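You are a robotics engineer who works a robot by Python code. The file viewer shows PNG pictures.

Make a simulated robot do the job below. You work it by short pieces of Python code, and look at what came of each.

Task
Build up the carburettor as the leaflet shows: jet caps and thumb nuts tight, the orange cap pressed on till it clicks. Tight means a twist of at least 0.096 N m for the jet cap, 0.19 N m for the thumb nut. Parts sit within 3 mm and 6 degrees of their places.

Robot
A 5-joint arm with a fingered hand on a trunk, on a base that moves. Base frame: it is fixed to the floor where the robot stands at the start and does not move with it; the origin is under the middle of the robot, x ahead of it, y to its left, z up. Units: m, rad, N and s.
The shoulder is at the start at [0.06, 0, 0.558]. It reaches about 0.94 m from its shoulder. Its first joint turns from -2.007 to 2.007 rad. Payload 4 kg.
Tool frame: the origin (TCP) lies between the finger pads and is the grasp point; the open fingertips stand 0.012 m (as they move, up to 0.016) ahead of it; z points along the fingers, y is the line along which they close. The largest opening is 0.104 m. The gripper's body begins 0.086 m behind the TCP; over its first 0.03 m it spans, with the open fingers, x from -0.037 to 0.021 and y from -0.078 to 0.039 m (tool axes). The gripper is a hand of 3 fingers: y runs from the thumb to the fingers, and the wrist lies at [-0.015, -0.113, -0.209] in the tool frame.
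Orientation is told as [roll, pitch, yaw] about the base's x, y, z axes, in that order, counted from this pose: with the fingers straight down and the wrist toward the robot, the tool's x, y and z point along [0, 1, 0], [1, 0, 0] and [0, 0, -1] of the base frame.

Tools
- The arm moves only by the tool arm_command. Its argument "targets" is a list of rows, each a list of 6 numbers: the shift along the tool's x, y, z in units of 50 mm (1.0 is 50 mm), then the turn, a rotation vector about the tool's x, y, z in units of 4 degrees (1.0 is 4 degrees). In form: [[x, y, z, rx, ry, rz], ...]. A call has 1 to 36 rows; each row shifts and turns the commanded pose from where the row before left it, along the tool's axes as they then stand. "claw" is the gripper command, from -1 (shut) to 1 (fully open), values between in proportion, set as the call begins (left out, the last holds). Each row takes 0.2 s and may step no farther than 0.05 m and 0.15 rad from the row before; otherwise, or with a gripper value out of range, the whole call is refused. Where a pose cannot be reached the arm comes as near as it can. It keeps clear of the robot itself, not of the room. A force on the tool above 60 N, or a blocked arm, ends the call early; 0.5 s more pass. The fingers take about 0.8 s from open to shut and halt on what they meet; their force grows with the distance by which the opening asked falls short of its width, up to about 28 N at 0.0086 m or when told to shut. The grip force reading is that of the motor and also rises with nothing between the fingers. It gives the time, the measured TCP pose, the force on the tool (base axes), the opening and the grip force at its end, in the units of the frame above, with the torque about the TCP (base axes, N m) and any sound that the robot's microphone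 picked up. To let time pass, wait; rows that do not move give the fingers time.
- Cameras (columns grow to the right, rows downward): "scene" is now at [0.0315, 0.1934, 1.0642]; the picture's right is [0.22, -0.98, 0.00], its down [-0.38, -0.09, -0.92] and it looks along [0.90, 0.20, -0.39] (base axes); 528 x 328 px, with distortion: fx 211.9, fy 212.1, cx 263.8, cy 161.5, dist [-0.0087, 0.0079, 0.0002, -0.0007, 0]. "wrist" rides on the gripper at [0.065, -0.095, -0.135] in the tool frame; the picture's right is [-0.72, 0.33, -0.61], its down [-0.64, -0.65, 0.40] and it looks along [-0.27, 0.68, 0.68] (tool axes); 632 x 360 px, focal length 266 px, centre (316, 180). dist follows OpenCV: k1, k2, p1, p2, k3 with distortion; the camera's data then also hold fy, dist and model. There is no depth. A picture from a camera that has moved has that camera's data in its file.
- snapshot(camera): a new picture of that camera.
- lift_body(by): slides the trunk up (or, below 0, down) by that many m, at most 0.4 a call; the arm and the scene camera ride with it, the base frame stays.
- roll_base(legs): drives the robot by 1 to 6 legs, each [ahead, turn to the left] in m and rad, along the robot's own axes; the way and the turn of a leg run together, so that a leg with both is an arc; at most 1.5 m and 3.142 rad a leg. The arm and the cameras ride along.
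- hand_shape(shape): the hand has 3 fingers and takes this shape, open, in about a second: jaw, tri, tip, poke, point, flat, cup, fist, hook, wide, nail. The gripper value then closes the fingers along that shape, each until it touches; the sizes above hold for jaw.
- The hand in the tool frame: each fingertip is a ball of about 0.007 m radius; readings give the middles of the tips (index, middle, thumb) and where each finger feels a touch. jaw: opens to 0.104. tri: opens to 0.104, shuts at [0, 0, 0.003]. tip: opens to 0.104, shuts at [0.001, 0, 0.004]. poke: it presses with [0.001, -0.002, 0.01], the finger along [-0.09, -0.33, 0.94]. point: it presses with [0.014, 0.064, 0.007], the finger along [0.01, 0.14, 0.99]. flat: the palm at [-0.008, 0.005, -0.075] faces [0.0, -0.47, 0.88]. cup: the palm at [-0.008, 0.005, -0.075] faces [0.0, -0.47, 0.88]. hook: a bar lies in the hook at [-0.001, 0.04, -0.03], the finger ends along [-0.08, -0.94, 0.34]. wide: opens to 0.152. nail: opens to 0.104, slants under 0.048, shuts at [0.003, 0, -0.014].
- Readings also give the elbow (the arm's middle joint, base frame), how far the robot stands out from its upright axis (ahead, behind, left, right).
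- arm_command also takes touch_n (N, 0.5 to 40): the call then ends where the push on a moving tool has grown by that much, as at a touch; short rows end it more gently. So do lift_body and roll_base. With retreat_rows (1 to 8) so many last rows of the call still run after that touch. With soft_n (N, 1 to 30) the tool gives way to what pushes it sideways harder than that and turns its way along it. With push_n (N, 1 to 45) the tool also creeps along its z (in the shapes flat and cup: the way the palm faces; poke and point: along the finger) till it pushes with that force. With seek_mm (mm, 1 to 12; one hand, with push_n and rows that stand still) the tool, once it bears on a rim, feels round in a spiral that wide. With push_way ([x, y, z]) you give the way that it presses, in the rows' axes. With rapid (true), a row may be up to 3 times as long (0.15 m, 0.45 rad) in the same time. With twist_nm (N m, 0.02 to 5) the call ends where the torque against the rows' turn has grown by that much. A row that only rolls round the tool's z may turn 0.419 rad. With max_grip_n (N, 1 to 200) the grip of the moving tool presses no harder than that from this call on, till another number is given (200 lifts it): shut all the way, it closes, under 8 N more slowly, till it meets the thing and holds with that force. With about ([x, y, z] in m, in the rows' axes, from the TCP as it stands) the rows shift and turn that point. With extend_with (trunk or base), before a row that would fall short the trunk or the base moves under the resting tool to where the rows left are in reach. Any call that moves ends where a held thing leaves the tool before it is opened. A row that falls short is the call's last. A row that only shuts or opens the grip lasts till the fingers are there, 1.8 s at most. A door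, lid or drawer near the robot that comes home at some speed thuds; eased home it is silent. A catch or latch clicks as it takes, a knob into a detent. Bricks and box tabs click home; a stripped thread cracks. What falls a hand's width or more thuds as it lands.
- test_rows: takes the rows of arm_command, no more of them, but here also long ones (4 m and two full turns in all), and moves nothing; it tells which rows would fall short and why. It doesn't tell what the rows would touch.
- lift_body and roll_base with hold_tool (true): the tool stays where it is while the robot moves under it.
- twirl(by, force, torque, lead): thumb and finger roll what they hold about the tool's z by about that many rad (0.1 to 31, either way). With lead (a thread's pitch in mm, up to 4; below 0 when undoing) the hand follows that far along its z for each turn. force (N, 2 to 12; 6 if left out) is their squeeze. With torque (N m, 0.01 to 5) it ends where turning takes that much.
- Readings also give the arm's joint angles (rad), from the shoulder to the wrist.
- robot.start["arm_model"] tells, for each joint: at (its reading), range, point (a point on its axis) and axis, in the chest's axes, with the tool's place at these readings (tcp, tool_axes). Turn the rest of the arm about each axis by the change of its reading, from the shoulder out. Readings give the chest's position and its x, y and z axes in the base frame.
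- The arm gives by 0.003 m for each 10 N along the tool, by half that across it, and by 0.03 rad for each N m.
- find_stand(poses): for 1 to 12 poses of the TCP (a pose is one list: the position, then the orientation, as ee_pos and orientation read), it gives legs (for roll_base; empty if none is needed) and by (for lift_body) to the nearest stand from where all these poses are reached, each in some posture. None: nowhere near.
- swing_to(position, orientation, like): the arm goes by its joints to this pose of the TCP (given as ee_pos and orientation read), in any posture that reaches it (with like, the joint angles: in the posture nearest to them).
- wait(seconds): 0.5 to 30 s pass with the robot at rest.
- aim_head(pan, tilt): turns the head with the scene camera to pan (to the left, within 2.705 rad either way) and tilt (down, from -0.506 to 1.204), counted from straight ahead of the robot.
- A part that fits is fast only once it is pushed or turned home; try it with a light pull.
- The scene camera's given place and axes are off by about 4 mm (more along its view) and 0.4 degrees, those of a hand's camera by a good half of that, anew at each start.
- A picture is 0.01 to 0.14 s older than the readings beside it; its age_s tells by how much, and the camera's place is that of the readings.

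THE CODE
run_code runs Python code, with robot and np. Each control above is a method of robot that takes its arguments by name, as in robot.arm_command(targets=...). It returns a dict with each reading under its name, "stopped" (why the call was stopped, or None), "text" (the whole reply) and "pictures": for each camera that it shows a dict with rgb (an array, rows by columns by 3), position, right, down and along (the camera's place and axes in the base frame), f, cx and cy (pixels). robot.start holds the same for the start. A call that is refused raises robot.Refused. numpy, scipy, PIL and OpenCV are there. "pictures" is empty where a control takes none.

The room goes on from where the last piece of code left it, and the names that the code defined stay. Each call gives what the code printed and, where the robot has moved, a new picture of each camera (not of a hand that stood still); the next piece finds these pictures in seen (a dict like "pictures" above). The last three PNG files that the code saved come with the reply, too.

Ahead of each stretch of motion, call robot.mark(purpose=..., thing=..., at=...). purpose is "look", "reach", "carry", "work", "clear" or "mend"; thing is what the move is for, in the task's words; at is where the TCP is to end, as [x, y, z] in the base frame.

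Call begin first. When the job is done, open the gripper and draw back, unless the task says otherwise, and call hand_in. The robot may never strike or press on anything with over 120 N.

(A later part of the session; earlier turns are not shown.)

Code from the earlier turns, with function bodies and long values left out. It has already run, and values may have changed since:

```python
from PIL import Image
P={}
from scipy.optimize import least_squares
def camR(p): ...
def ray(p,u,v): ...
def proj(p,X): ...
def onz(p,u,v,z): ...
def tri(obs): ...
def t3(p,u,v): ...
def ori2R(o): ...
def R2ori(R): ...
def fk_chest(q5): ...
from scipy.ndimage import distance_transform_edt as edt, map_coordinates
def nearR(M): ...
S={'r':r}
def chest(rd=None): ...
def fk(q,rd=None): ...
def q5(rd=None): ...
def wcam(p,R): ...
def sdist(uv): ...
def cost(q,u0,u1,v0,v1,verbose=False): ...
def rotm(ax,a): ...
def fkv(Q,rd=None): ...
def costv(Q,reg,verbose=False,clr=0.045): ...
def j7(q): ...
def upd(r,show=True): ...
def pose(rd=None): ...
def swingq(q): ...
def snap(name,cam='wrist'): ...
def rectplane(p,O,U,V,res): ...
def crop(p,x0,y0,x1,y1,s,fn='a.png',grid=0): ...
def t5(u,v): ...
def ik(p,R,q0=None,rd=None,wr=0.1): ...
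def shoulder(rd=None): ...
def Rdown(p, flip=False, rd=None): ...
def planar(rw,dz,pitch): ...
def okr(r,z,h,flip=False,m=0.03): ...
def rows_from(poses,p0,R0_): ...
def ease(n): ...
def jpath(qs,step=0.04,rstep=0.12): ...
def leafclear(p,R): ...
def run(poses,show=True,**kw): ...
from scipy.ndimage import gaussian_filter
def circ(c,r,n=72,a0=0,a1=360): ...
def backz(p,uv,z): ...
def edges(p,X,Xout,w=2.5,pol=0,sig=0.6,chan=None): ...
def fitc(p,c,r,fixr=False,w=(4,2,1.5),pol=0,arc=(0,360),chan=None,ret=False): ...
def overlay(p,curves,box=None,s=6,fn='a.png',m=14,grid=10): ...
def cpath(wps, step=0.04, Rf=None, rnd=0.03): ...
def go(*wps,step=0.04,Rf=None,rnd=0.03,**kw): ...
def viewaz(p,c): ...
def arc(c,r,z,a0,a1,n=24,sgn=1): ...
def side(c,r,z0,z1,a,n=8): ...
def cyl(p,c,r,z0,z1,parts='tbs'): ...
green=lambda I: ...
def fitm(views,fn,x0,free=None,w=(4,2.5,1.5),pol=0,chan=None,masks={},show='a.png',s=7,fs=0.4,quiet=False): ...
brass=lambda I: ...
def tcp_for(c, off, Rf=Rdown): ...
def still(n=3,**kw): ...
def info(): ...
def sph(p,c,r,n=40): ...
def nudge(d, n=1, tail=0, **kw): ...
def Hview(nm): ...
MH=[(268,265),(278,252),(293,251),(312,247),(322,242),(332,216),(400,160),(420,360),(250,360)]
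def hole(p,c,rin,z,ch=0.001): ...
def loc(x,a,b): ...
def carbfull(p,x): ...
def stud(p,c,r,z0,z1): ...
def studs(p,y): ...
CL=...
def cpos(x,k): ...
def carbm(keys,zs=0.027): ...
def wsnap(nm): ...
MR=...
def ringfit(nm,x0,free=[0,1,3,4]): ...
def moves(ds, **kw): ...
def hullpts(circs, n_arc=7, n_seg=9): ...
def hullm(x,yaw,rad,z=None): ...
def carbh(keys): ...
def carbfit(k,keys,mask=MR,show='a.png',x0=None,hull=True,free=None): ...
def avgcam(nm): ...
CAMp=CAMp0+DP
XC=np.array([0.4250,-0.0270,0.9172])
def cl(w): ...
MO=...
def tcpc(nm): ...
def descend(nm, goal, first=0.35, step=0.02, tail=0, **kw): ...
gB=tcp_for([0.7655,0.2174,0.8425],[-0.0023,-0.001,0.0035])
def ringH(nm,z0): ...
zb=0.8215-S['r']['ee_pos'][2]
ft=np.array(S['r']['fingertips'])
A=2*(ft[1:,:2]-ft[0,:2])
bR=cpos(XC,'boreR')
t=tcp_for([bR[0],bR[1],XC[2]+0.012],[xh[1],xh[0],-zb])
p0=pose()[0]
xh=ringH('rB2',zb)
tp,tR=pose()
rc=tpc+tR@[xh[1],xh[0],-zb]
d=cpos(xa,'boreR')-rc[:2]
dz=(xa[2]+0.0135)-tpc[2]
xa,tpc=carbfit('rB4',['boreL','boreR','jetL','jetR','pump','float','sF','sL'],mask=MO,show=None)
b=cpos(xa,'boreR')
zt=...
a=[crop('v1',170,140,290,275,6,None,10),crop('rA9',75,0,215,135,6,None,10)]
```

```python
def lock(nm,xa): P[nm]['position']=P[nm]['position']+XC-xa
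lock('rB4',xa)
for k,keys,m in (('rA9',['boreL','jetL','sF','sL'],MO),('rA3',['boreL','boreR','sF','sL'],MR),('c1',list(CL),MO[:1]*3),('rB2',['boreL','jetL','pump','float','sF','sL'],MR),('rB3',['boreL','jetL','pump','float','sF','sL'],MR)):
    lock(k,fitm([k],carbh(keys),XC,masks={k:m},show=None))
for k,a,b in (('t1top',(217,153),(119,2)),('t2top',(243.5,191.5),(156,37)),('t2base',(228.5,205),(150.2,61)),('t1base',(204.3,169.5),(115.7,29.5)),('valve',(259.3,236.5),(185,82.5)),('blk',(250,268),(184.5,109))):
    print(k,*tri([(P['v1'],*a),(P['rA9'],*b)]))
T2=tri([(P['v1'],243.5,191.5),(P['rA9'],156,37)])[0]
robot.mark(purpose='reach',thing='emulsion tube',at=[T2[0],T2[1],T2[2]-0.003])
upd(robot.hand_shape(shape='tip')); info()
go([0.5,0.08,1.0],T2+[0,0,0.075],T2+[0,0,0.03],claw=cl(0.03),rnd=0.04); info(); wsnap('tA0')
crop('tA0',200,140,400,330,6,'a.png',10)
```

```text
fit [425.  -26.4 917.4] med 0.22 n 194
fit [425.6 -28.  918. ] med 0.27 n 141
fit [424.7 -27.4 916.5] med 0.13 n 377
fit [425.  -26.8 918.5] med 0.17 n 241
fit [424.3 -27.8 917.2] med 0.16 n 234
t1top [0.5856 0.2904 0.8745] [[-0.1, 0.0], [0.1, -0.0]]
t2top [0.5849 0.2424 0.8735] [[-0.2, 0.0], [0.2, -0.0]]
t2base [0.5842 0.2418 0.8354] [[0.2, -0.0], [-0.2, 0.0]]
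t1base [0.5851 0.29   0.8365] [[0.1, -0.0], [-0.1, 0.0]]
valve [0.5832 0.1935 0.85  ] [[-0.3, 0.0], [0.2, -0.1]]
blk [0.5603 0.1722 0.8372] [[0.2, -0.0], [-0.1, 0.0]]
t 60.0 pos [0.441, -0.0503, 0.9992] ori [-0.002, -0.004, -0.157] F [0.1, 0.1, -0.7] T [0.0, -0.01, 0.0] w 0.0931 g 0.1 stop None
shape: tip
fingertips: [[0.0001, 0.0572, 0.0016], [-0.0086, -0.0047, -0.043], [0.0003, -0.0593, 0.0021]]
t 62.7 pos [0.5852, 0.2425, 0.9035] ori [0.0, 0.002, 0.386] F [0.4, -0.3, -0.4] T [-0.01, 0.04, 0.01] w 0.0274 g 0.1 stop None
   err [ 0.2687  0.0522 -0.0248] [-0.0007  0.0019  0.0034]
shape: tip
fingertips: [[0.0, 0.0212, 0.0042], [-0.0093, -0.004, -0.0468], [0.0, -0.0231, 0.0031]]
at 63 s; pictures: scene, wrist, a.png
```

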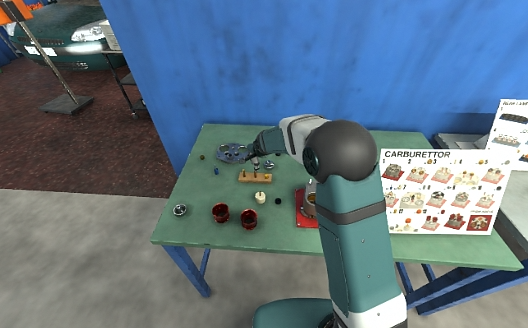

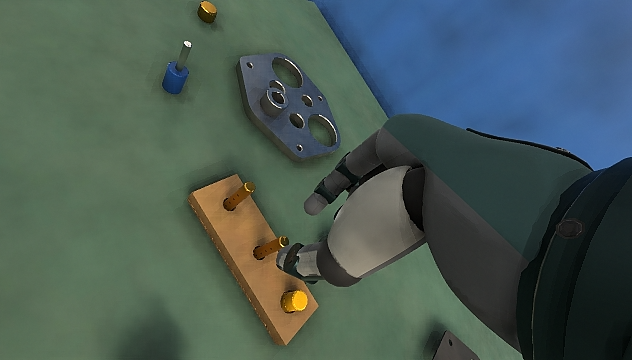

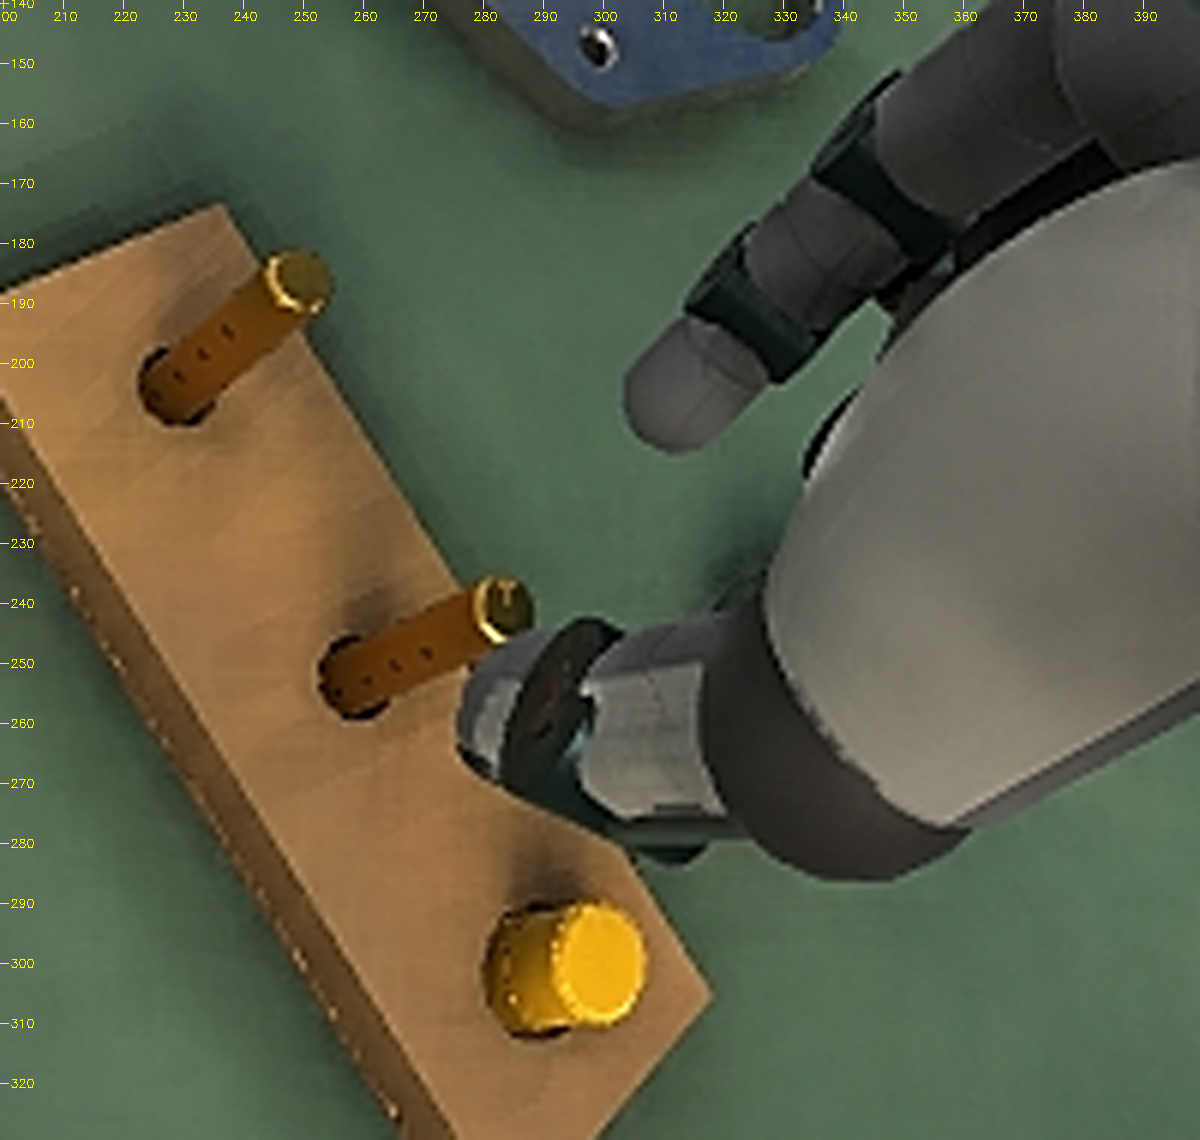

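```python
def H2(v): return np.array([v[1],v[0],-v[2]])
print('index',proj(P[Hview('tA0')],H2(S['r']['fingertips'][0])))
def tipfit(nm):
    c=H2(P[nm]['rd']['fingertips'][0]); h=Hview(nm); p=P[h]; uv=proj(p,c)[0]; I=gaussian_filter(green(p['rgb'].astype(float)),0.6); pts=[]
    for a in np.radians(np.arange(50,240,10)):
        s=np.arange(5,14,.1); v=map_coordinates(I,[uv[1]+s*np.sin(a),uv[0]+s*np.cos(a)],order=1); k=np.argmax(v[10:]-v[:-10])+5; pts.append(uv+s[k]*np.array([np.cos(a),np.sin(a)]))
    pts=np.array(pts); o=least_squares(lambda x:np.linalg.norm(pts-x[:2],axis=1)-x[2],[*uv,9],loss='soft_l1',f_scale=.3); return o.x-np.r_[uv,0]
print(tipfit('tA0'),tipfit('rB0'),tipfit('rA0'))
for k,a,b,c in (('t2',(243.5,191.5),(156,37),(283.3,240.8)),('t1',(217,153),(119,2),(249.2,186.5)),('valve',(259.3,236.5),(185,82.5),(299.3,300))):
    print(k,*tri([(P['v1'],*a),(P['rA9'],*b),(P['tA0'],*c)]),backz(P['tA0'],c,0.874))
ZTT=0.874
def tubem(p,x): return cyl(p,x[:2],x[2],0.84,ZTT,'ts')
MT=[(274,262),(278,249),(290,243),(297,240),(318,241),(326,236),(335,205),(400,110),(632,160),(632,360),(440,360),(360,290),(300,285),(280,272)]
xt=fitm(['tA0'],tubem,[*backz(P['tA0'],(283.3,240.8),ZTT)[0,:2],0.004],masks={'tA0':MT},w=(2,1.5,1.2),chan=brass,pol=1,s=12)
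```

```text
index [[311.2456 206.3458]]
[ 1.4028 -0.9725  9.4348] [0.5682 0.504  8.8404] [ 1.7116 -0.5825  8.999 ]
t2 [0.5832 0.2412 0.8762] [[0.4, 0.8], [0.4, -0.6], [-1.4, -0.4]] [[0.5855 0.24   0.874 ]]
t1 [0.5837 0.2886 0.8771] [[0.3, 0.9], [0.3, -0.4], [-1.0, -0.7]] [[0.5862 0.2882 0.874 ]]
valve [0.582  0.1929 0.8523] [[0.3, 0.6], [0.5, -0.5], [-1.2, -0.3]] [[0.5699 0.2001 0.874 ]]
fit [585.6 239.8   4.4] med 0.16 n 34
at 63 s; pictures: a.png
```

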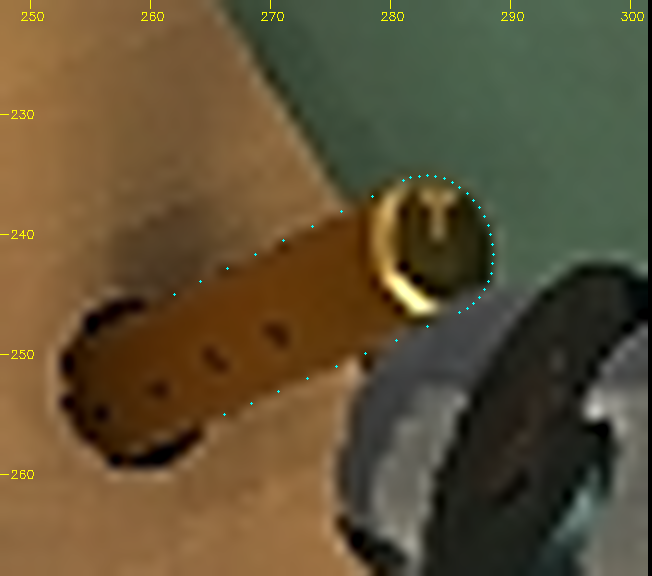

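```python
T2=backz(P['tA0'],(283.3,240.8),0.8755)[0]
g=tcp_for(T2-[0,0,0.006],[0.0003,-0.0005,0.0037])
descend('tA0',g,first=0.5); wsnap('tA1')
still(1,claw=-1,max_grip_n=8); info(); wsnap('tA2')
robot.mark(purpose='carry',thing='emulsion tube',at=[0.4615,-0.0035,0.935])
moves([[0,0,0.006],[0,0,0.01],[0,0,0.014],[0,0,0.01]]); info(); wsnap('tA3')
Image.fromarray(np.hstack([crop(k,245,190,335,280,6,None,10) for k in('tA1','tA2','tA3')])).save('a.png')
```

```text
t 63.7 pos [0.5829, 0.2397, 0.8731] ori [0.001, 0.001, 0.377] F [0.2, -0.3, -0.1] T [-0.04, 0.01, -0.01] w 0.0274 g 0.0 stop None
t 65.4 pos [0.5829, 0.2397, 0.8732] ori [0.001, -0.001, 0.377] F [0.7, 0.8, 0.9] T [0.0, 0.02, 0.0] w 0.0035 g 8.0 stop None
mean force: [0.04, -0.08, 0.31]
shape: tip
fingertips: [[0.0007, 0.0076, 0.0038], [-0.0094, -0.0037, -0.0518], [0.0005, -0.0111, 0.0034]]
touch: [[0.0015, 0.004, 0.005], -, [0.0012, -0.0048, 0.003]]
t 66.6 pos [0.584, 0.2402, 0.9132] ori [0.001, -0.001, 0.377] F [-0.4, 1.3, -0.4] T [0.01, -0.02, 0.02] w 0.0021 g 7.5 stop None
shape: tip
fingertips: [[0.0009, 0.0073, 0.0041], [-0.0086, -0.0018, -0.059], [0.0005, -0.0111, 0.0034]]
touch: [[0.0018, 0.0031, 0.0042], -, [0.0013, -0.0065, 0.003]]
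at 67 s; pictures: scene, wrist, a.png
```

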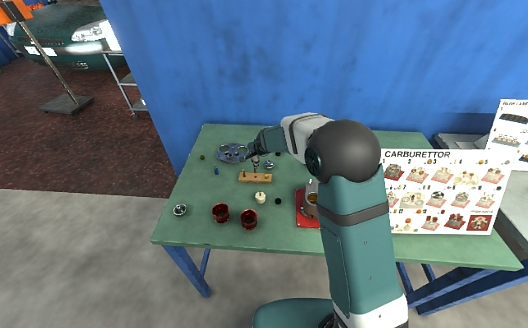

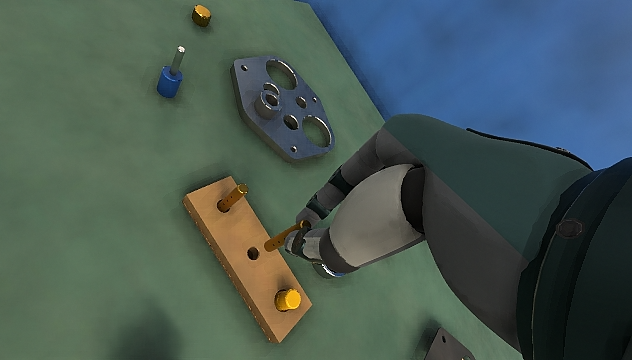

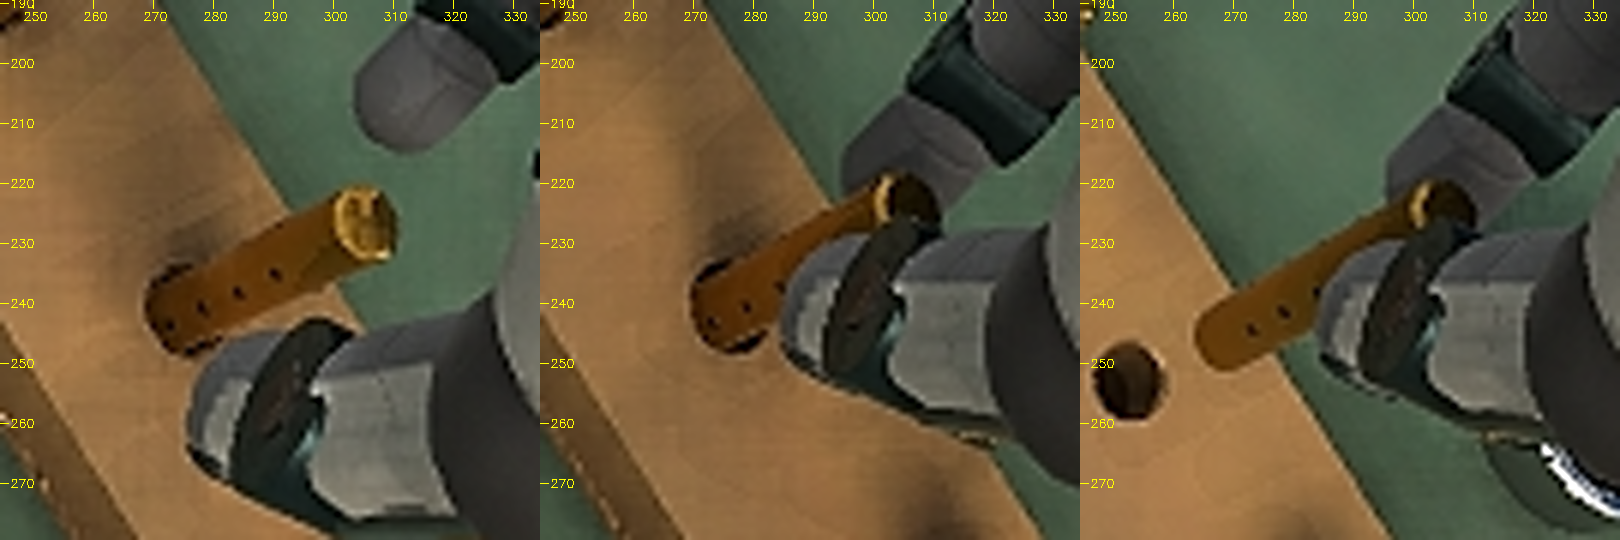

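```python
def rod(p,A,B,r,parts='tbs',n=10,s0=0.1,s1=0.9):
    # A top centre, B bottom centre; nearly upright
    A=np.array(A);B=np.array(B); az,d=viewaz(p,B); h=np.degrees(np.arccos(min(r/d,1))); out=[]
    if 't' in parts: out.append(arc(A,r,A[2],az+h,az+360-h,14))
    if 'b' in parts: out.append(arc(B,r,B[2],az-h,az+h,14))
    for sg,ch in ((-1,'l'),(1,'r')):
        if 's' in parts or ch in parts:
            u=np.array([np.cos(np.radians(az+sg*h)),np.sin(np.radians(az+sg*h)),0]); X=B+np.linspace(s0,s1,n)[:,None]*(A-B); out.append((X+r*u,X+(r+.001)*u))
    return out
MP=[(283,248),(284,238),(289,231),(297,227),(302,224),(312,224),(330,220),(400,110),(632,160),(632,360),(440,360),(320,266),(295,258)]
h=Hview('tA3')
for zt_ in (0.001,0.0025,0.004):
    x=fitm([h],lambda p,x:rod(p,[x[0],x[1],zt_],[x[0]+x[2]*.5,x[1]+x[2]*.85,x[3]],x[4]),[-0.0015,0.001,0,-0.048,0.004],masks={h:MP},chan=brass,pol=1,w=(3,2,1.2),s=14)
```

```text
fit [  0.8  -0.   -1.4 -50.7   4.4] med 0.08 n 40
fit [ -0.3   0.7  -1.4 -48.7   4.3] med 0.08 n 40
fit [ -1.4   1.4  -1.4 -46.6   4.3] med 0.08 n 40
at 67 s; pictures: a.png
```

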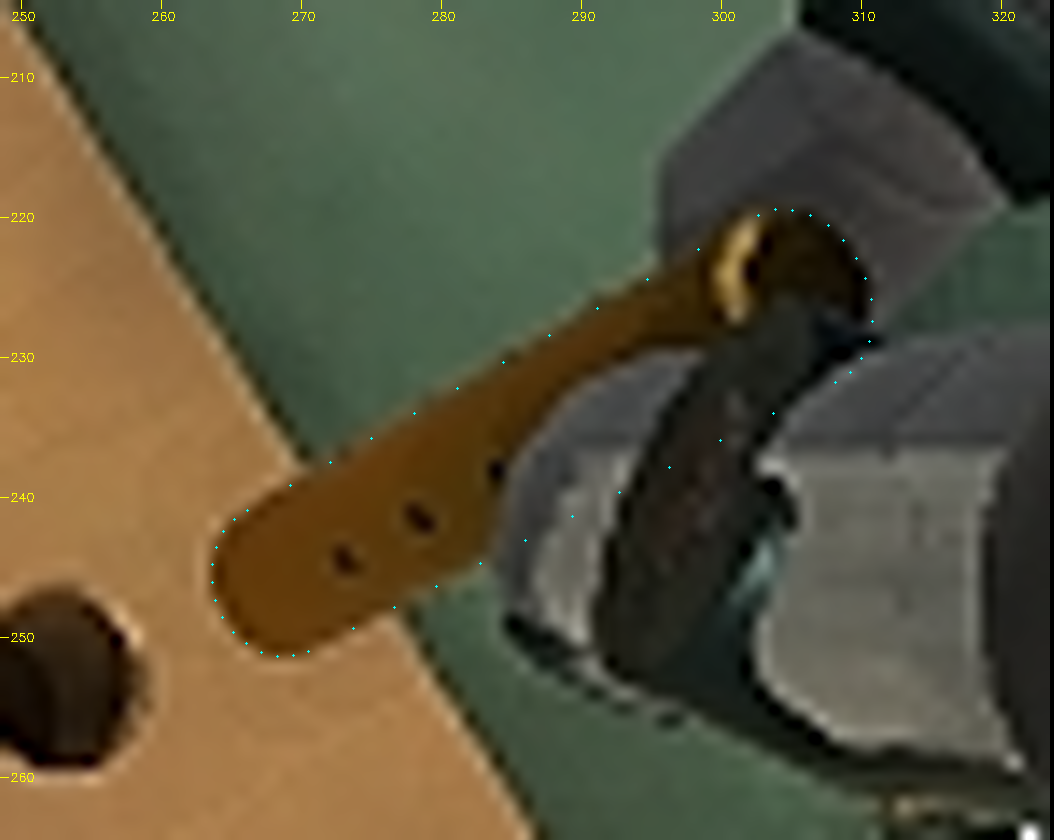

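```python
Bh=np.array([-0.0021,0.0002,-0.0468]); Ah=np.array([-0.0014,0.0014,0.004])
def T(v): return np.array([v[1],v[0],-v[2]])
j=cpos(XC,'jetL'); t=tcp_for([j[0],j[1],XC[2]+0.007],T(Bh))
p0=pose()[0]
go(p0+[0,0,0.08],[0.5,0.08,1.02],t+[0,0,0.045],t+[0,0,0.01],t,rnd=0.035); info(); wsnap('tA4')
MP2=[(261,246),(266,237),(294,221),(295,208),(306,196),(330,170),(385,112),(632,160),(632,360),(440,360),(430,245),(350,275),(320,268),(295,260),(283,252),(268,254)]
xa,tpc=carbfit('tA4',['boreL','boreR','jetL','pump','sF','sL'],mask=MP2,show='b.png')
def rodfit(nm,Ah,Bh,r,mask=MP,chan=brass,pol=1,parts='tbs',show='a.png'):
    h=Hview(nm)
    x=fitm([h],lambda p,x:rod(p,[x[0],x[1],Ah[2]],[x[2],x[3],Bh[2]],r,parts),[*Ah[:2],*Bh[:2]],masks={h:mask},chan=chan,pol=pol,w=(3,2,1.2),s=12,show=show)
    return np.r_[x[:2],Ah[2]],np.r_[x[2:],Bh[2]]
A_,B_=rodfit('tA4',Ah,Bh,0.00425)
tp,tR=pose(); d=np.r_[cpos(xa,'jetL'),xa[2]]-(tpc+tR@T(B_)); print(d*1000)
```

```text
t 69.3 pos [0.4637, -0.0048, 0.9723] ori [0.0, 0.005, -0.046] F [0.0, 0.0, -0.9] T [0.0, 0.02, 0.04] w 0.0021 g 7.7 stop None
   err [ 0.2479 -0.9539  1.3   ] [ 0.0002  0.005  -0.0018]
shape: tip
fingertips: [[0.0009, 0.0073, 0.0041], [-0.0086, -0.0018, -0.059], [0.0005, -0.0111, 0.0034]]
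touch: [[0.0023, 0.0026, 0.0044], -, [0.0015, -0.0064, 0.0028]]
fit [424.7 -27.5 917.4] med 0.22 n 190
tA4 true TCP [463.7176  -4.1507 972.1412] read [463.7  -4.8 972.3]
fit [-1.2  1.4 -1.5 -0.2] med 0.14 n 38
[-0.6471  0.7582 -8.1491]
at 69 s; pictures: scene, wrist, b.png, a.png
```

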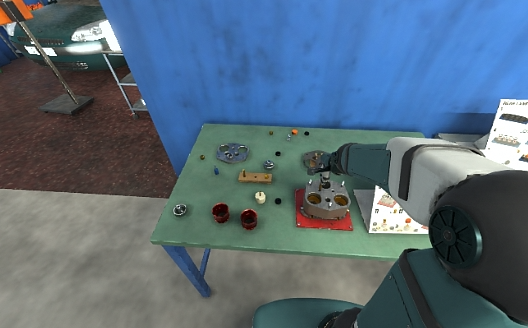

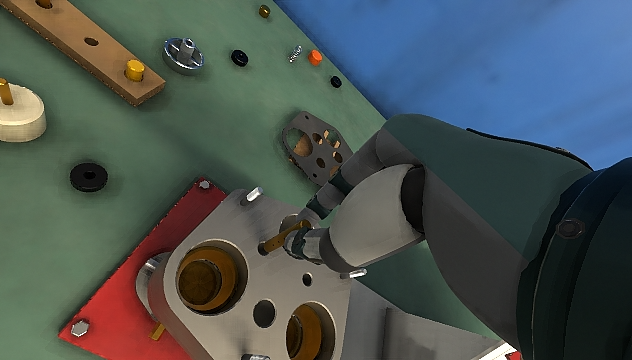

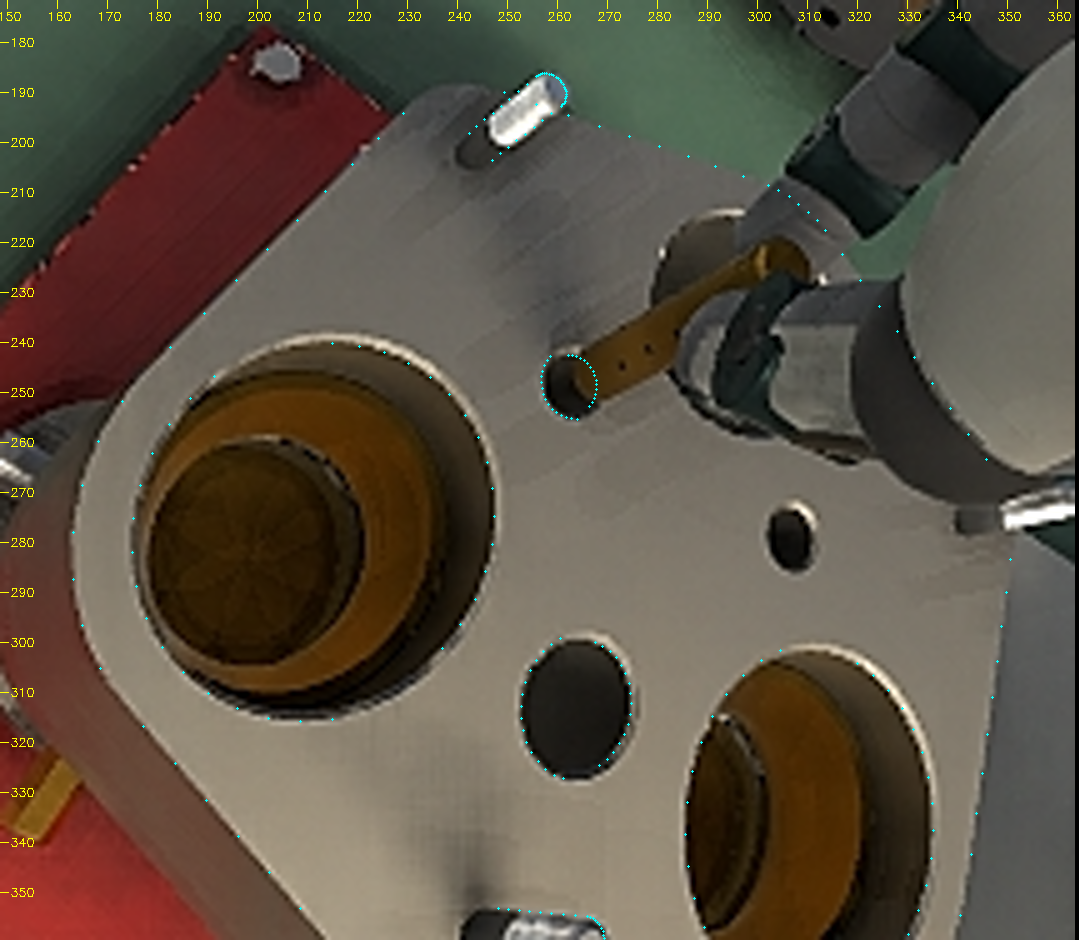

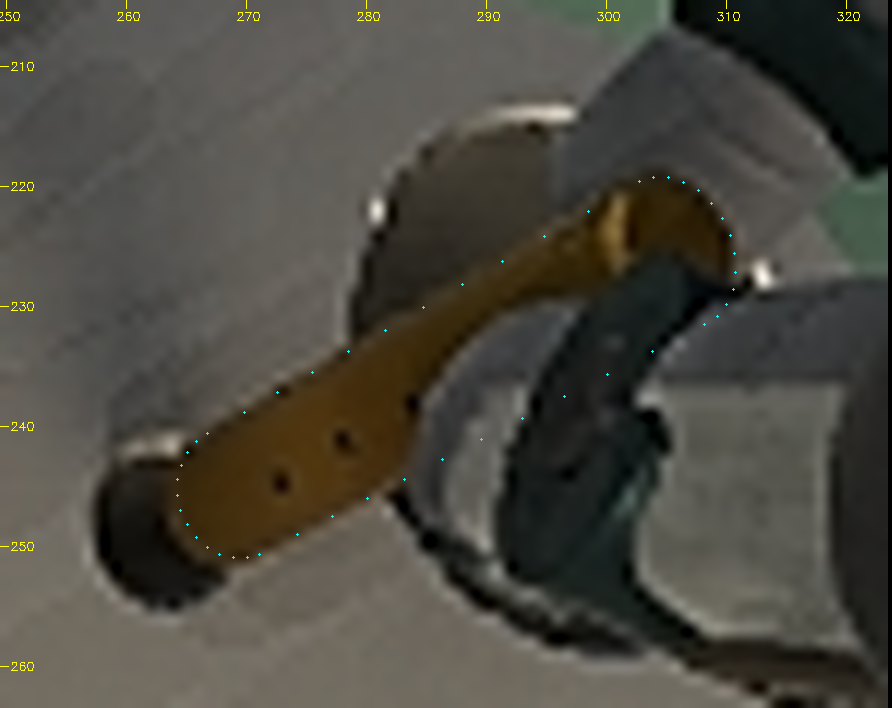

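```python
moves([[-0.0002,0.0004,-0.003]]+[[0,0,-0.003]]*3+[[0,-0.0002,-0.005]]*6,touch_n=3); info(); wsnap('tA5')
xa,tpc=carbfit('tA5',['boreL','boreR','pump','sL'],mask=MP2,show='b.png'); print((np.r_[cpos(xa,'jetL'),xa[2]]-tpc)*1000)
crop('tA5',255,190,345,280,10,'a.png',10)
```

```text
t 71.6 pos [0.4625, -0.0045, 0.9285] ori [-0.001, 0.005, -0.046] F [0.2, 1.1, -0.2] T [-0.01, -0.01, 0.02] w 0.0021 g 7.4 stop None
shape: tip
fingertips: [[0.0009, 0.0073, 0.0041], [-0.0086, -0.0018, -0.059], [0.0005, -0.0111, 0.0034]]
touch: [[0.0018, 0.0032, 0.0041], -, [0.0013, -0.0061, 0.0034]]
fit [424.5 -26.9 914.9] med 0.18 n 148
tA5 true TCP [463.3686  -4.9979 931.3029] read [462.5  -4.5 928.5]
[ -2.0057   1.4443 -14.1029]
at 72 s; pictures: scene, wrist, b.png, a.png
```

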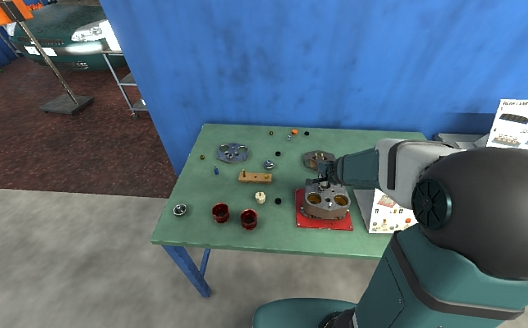

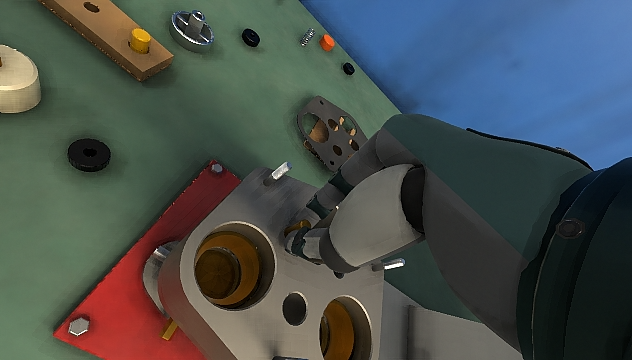

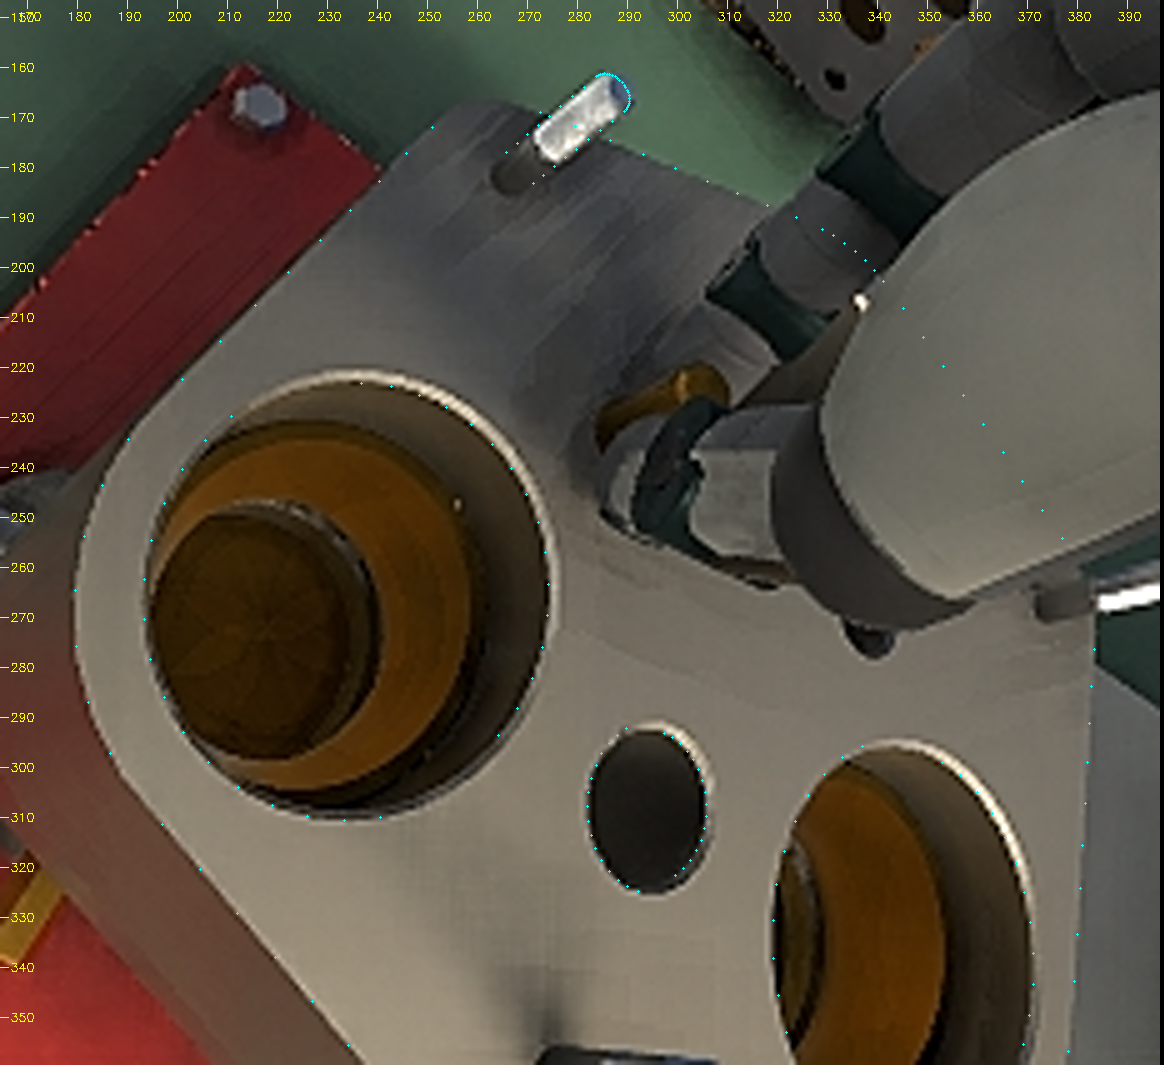

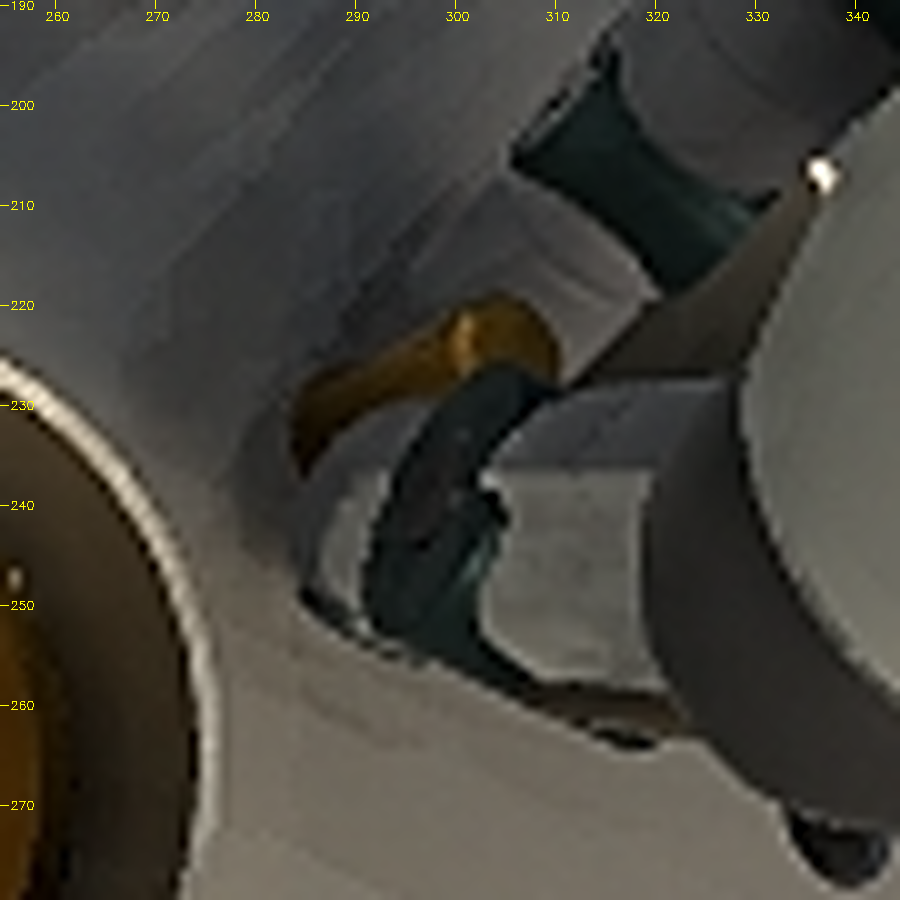

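```python
robot.mark(purpose='clear',thing='emulsion tube',at=[0.463,0.0,0.97])
moves([[0,0,0],[0,0,0]],claw=cl(0.026))
go([0.463,-0.004,0.965],step=0.03); wsnap('tA6')
MQ=[(273,262),(277,247),(290,242),(297,239),(318,240),(326,235),(322,215),(302,214),(302,198),(330,160),(385,112),(632,160),(632,360),(440,360),(430,250),(360,283),(340,290),(300,286),(278,272)]
xa,tpc=carbfit('tA6',['boreL','boreR','pump','sL'],mask=MQ,show=None); lock('tA6',xa)
j=cpos(XC,'jetL'); x=fitm(['tA6'],lambda p,x:cyl(p,j,0.0042,XC[2],x[0],'t'),[XC[2]+0.009],chan=brass,pol=1,masks={'tA6':MQ},s=14,show='b.png'); print('tube protrudes',x-XC[2])
T1=backz(P['tA0'],(249.2,186.5),0.8765)[0]; print(T1)
robot.mark(purpose='reach',thing='emulsion tube',at=(T1-[0,0,0.003]).tolist())
go([0.47,0.02,0.99],T1+[0,0,0.085],T1+[0,0,0.03],rnd=0.04); wsnap('tB0')
xt=fitm(['tB0'],lambda p,x:cyl(p,x[:2],0.00425,0.84,0.8765,'ts'),T1[:2],masks={'tB0':MT},w=(4,2,1.2),chan=brass,pol=1,s=12)
```

```text
t 73.0 pos [0.4625, -0.0046, 0.929] ori [-0.001, 0.005, -0.046] F [0.4, -0.7, -0.6] T [-0.02, 0.02, 0.0] w 0.0259 g 0.0 stop None
t 74.1 pos [0.4649, -0.0052, 0.9653] ori [0.002, -0.004, -0.045] F [-0.7, 0.3, 1.1] T [-0.01, 0.0, -0.02] w 0.0258 g 0.0 stop None
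   err [ 1.9 -1.2  0.3] [ 0.0018 -0.0041 -0.0002]
fit [426.4 -27.1 917.4] med 0.21 n 162
tA6 true TCP [463.5289  -4.7048 964.9741] read [464.9  -5.2 965.3]
fit [924.4] med 0.41 n 25
tube protrudes [0.0072]
[0.5845 0.2879 0.8765]
t 76.7 pos [0.5833, 0.2873, 0.9068] ori [0.001, 0.004, 0.452] F [-0.4, -0.7, -0.3] T [0.01, -0.01, 0.01] w 0.0258 g 0.1 stop None
   err [-1.1625 -0.564   0.3   ] [-0.0008  0.004   0.0021]
fit [584.  287.7] med 0.1 n 41
at 77 s; pictures: scene, wrist, b.png, a.png
```

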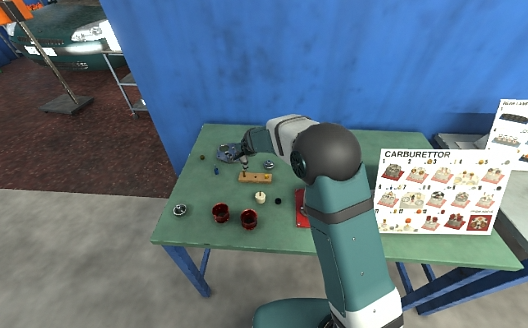

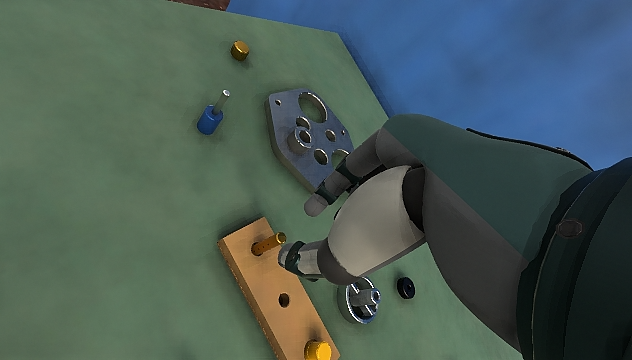

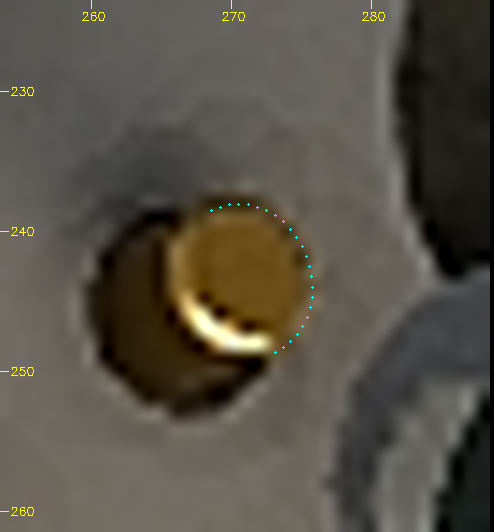

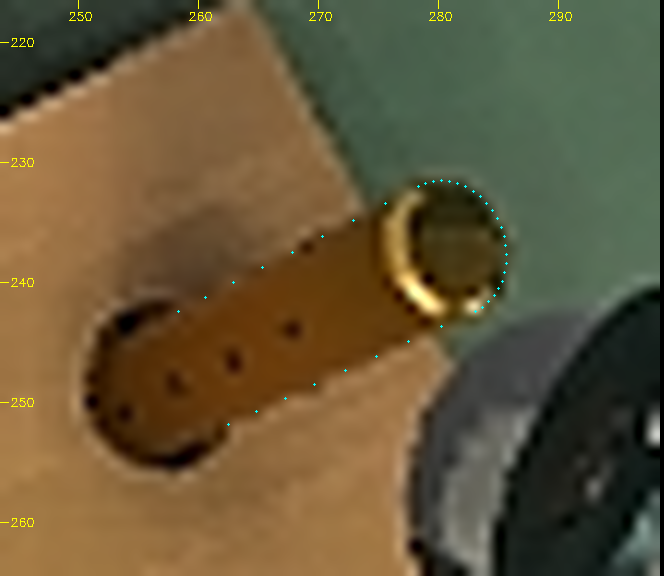

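```python
g=tcp_for([xt[0],xt[1],0.8765-0.007],[0.0008,-0.001,0.0037])
descend('tB0',g,first=0.5); wsnap('tB1')
still(1,claw=-1,max_grip_n=8); info(); wsnap('tB2')
j=cpos(XC,'jetR'); t=tcp_for([j[0],j[1],XC[2]+0.007],T(Bh))
robot.mark(purpose='carry',thing='emulsion tube',at=[t[0],t[1],0.931])
moves([[0,0,0.006],[0,0,0.012],[0,0,0.016],[0,0,0.016]]); wsnap('tB3')
A_,B_=rodfit('tB3',Ah,Bh,0.00425,show=None)
t=tcp_for([j[0],j[1],XC[2]+0.007],T(B_))
p0=pose()[0]
go(p0+[0,0,0.07],[0.5,0.06,1.02],t+[0,0,0.045],t+[0,0,0.01],t,rnd=0.035); info(); wsnap('tB4')
xa,tpc=carbfit('tB4',['boreL','boreR','jetR','pump','float','sF','sL'],mask=MP2,show='b.png')
Image.fromarray(np.hstack([crop(k,245,200,325,270,5,None,10) for k in('tB1','tB2','tB3','tB4')])).save('a.png')
tp,tR=pose(); d=np.r_[cpos(xa,'jetR'),xa[2]]-(tpc+tR@T(B_)); print(d*1000)
```

```text
t 77.7 pos [0.5863, 0.2881, 0.873] ori [0.001, 0.004, 0.452] F [0.0, -0.6, -0.2] T [0.01, 0.01, 0.01] w 0.0258 g 0.0 stop None
t 79.2 pos [0.5862, 0.288, 0.873] ori [0.001, 0.004, 0.452] F [0.8, -0.6, 0.0] T [0.0, -0.02, 0.0] w 0.0046 g 8.0 stop None
mean force: [0.0, 0.06, 0.05]
shape: tip
fingertips: [[0.0012, 0.008, 0.0039], [-0.0092, -0.0042, -0.0509], [-0.0005, -0.0108, 0.0026]]
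touch: [[0.0018, 0.003, 0.0043], -, [0.0011, -0.0064, 0.0035]]
t 80.4 pos [0.585, 0.2879, 0.9218] ori [0.001, 0.004, 0.452] F [-0.2, -0.4, 0.0] T [-0.02, 0.0, 0.02] w 0.005 g 8.0 stop None
fit [-0.3  0.9 -1.4  1.3] med 0.06 n 40
t 83.4 pos [0.4601, -0.0521, 0.9723] ori [-0.001, 0.002, -0.155] F [-0.6, -0.2, -0.1] T [-0.07, 0.01, -0.03] w 0.0046 g 3.7 stop None
   err [-1.6926  0.9049  1.3   ] [-0.0007  0.0021  0.0007]
shape: tip
fingertips: [[0.0007, 0.0082, 0.0038], [-0.0084, -0.0024, -0.0586], [0.0005, -0.0112, 0.0031]]
touch: [[0.0022, 0.0041, 0.0039], -, [0.002, -0.0055, 0.0028]]
fit [424.2 -27.9 917.6] med 0.18 n 274
tB4 true TCP [461.3715 -52.1841 970.9153] read [460.1 -52.1 972.3]
[ 0.5219 -0.7881 -6.9169]
at 83 s; pictures: scene, wrist, b.png, a.png
```

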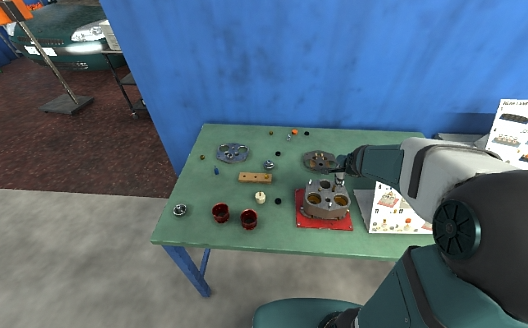

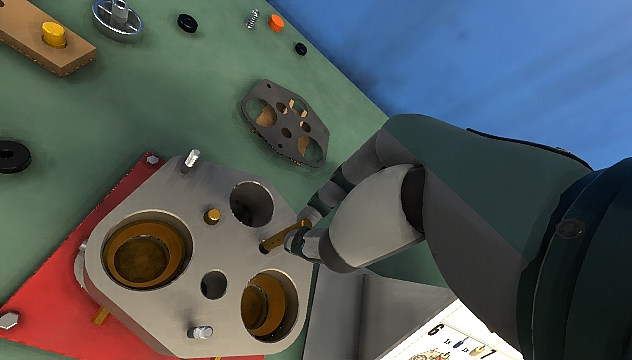

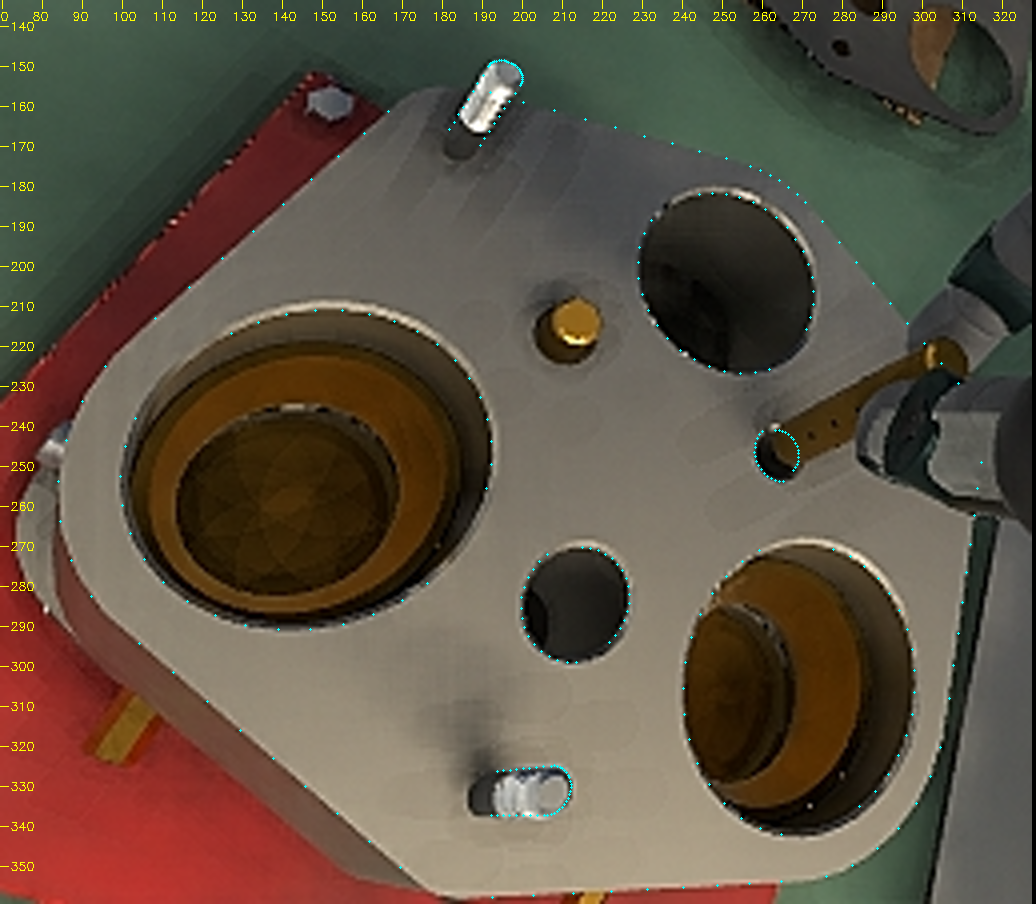

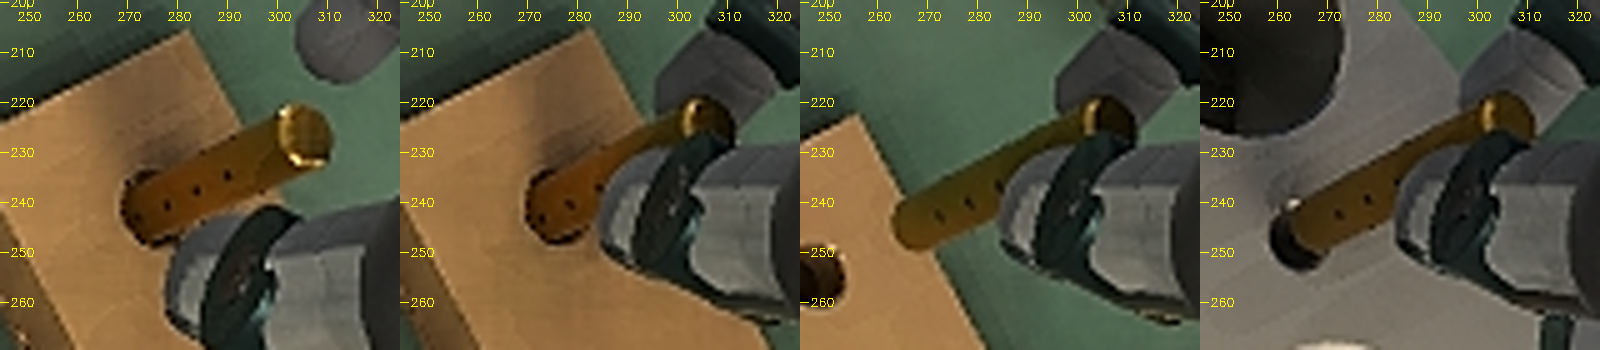

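```python
moves([[d[0]*.8,d[1]*.8,-0.002]]+[[0,0,-0.003]]*3+[[0,0,-0.005]]*6,touch_n=3); info(); wsnap('tB5')
xa,tpc=carbfit('tB5',['boreL','boreR','pump','float','sL','sF'],mask=MP2,show=None); print((np.r_[cpos(xa,'jetR'),xa[2]]-tpc)*1000)
crop('tB5',255,190,345,280,8,'a.png',10)
Image.fromarray(np.hstack([crop('tA3',185,0,220,35,16,None,10),crop('tB0',222,32,257,67,16,None,10)])).save('b.png')
```

```text
t 85.8 pos [0.4616, -0.0534, 0.9308] ori [-0.001, 0.002, -0.155] F [0.4, 0.6, -0.5] T [0.0, 0.01, 0.0] w 0.0045 g 3.7 stop None
shape: tip
fingertips: [[0.0011, 0.0083, 0.0037], [-0.0087, -0.0031, -0.0554], [0.0005, -0.0113, 0.0034]]
touch: [[0.0023, 0.0037, 0.0039], -, [0.0011, -0.0062, 0.0036]]
fit [424.7 -26.7 917.3] med 0.2 n 247
tB5 true TCP [462.1204 -53.3207 930.9628] read [461.6 -53.4 930.8]
[ -1.4918   1.7727 -13.7628]
at 86 s; pictures: scene, wrist, a.png, b.png
```

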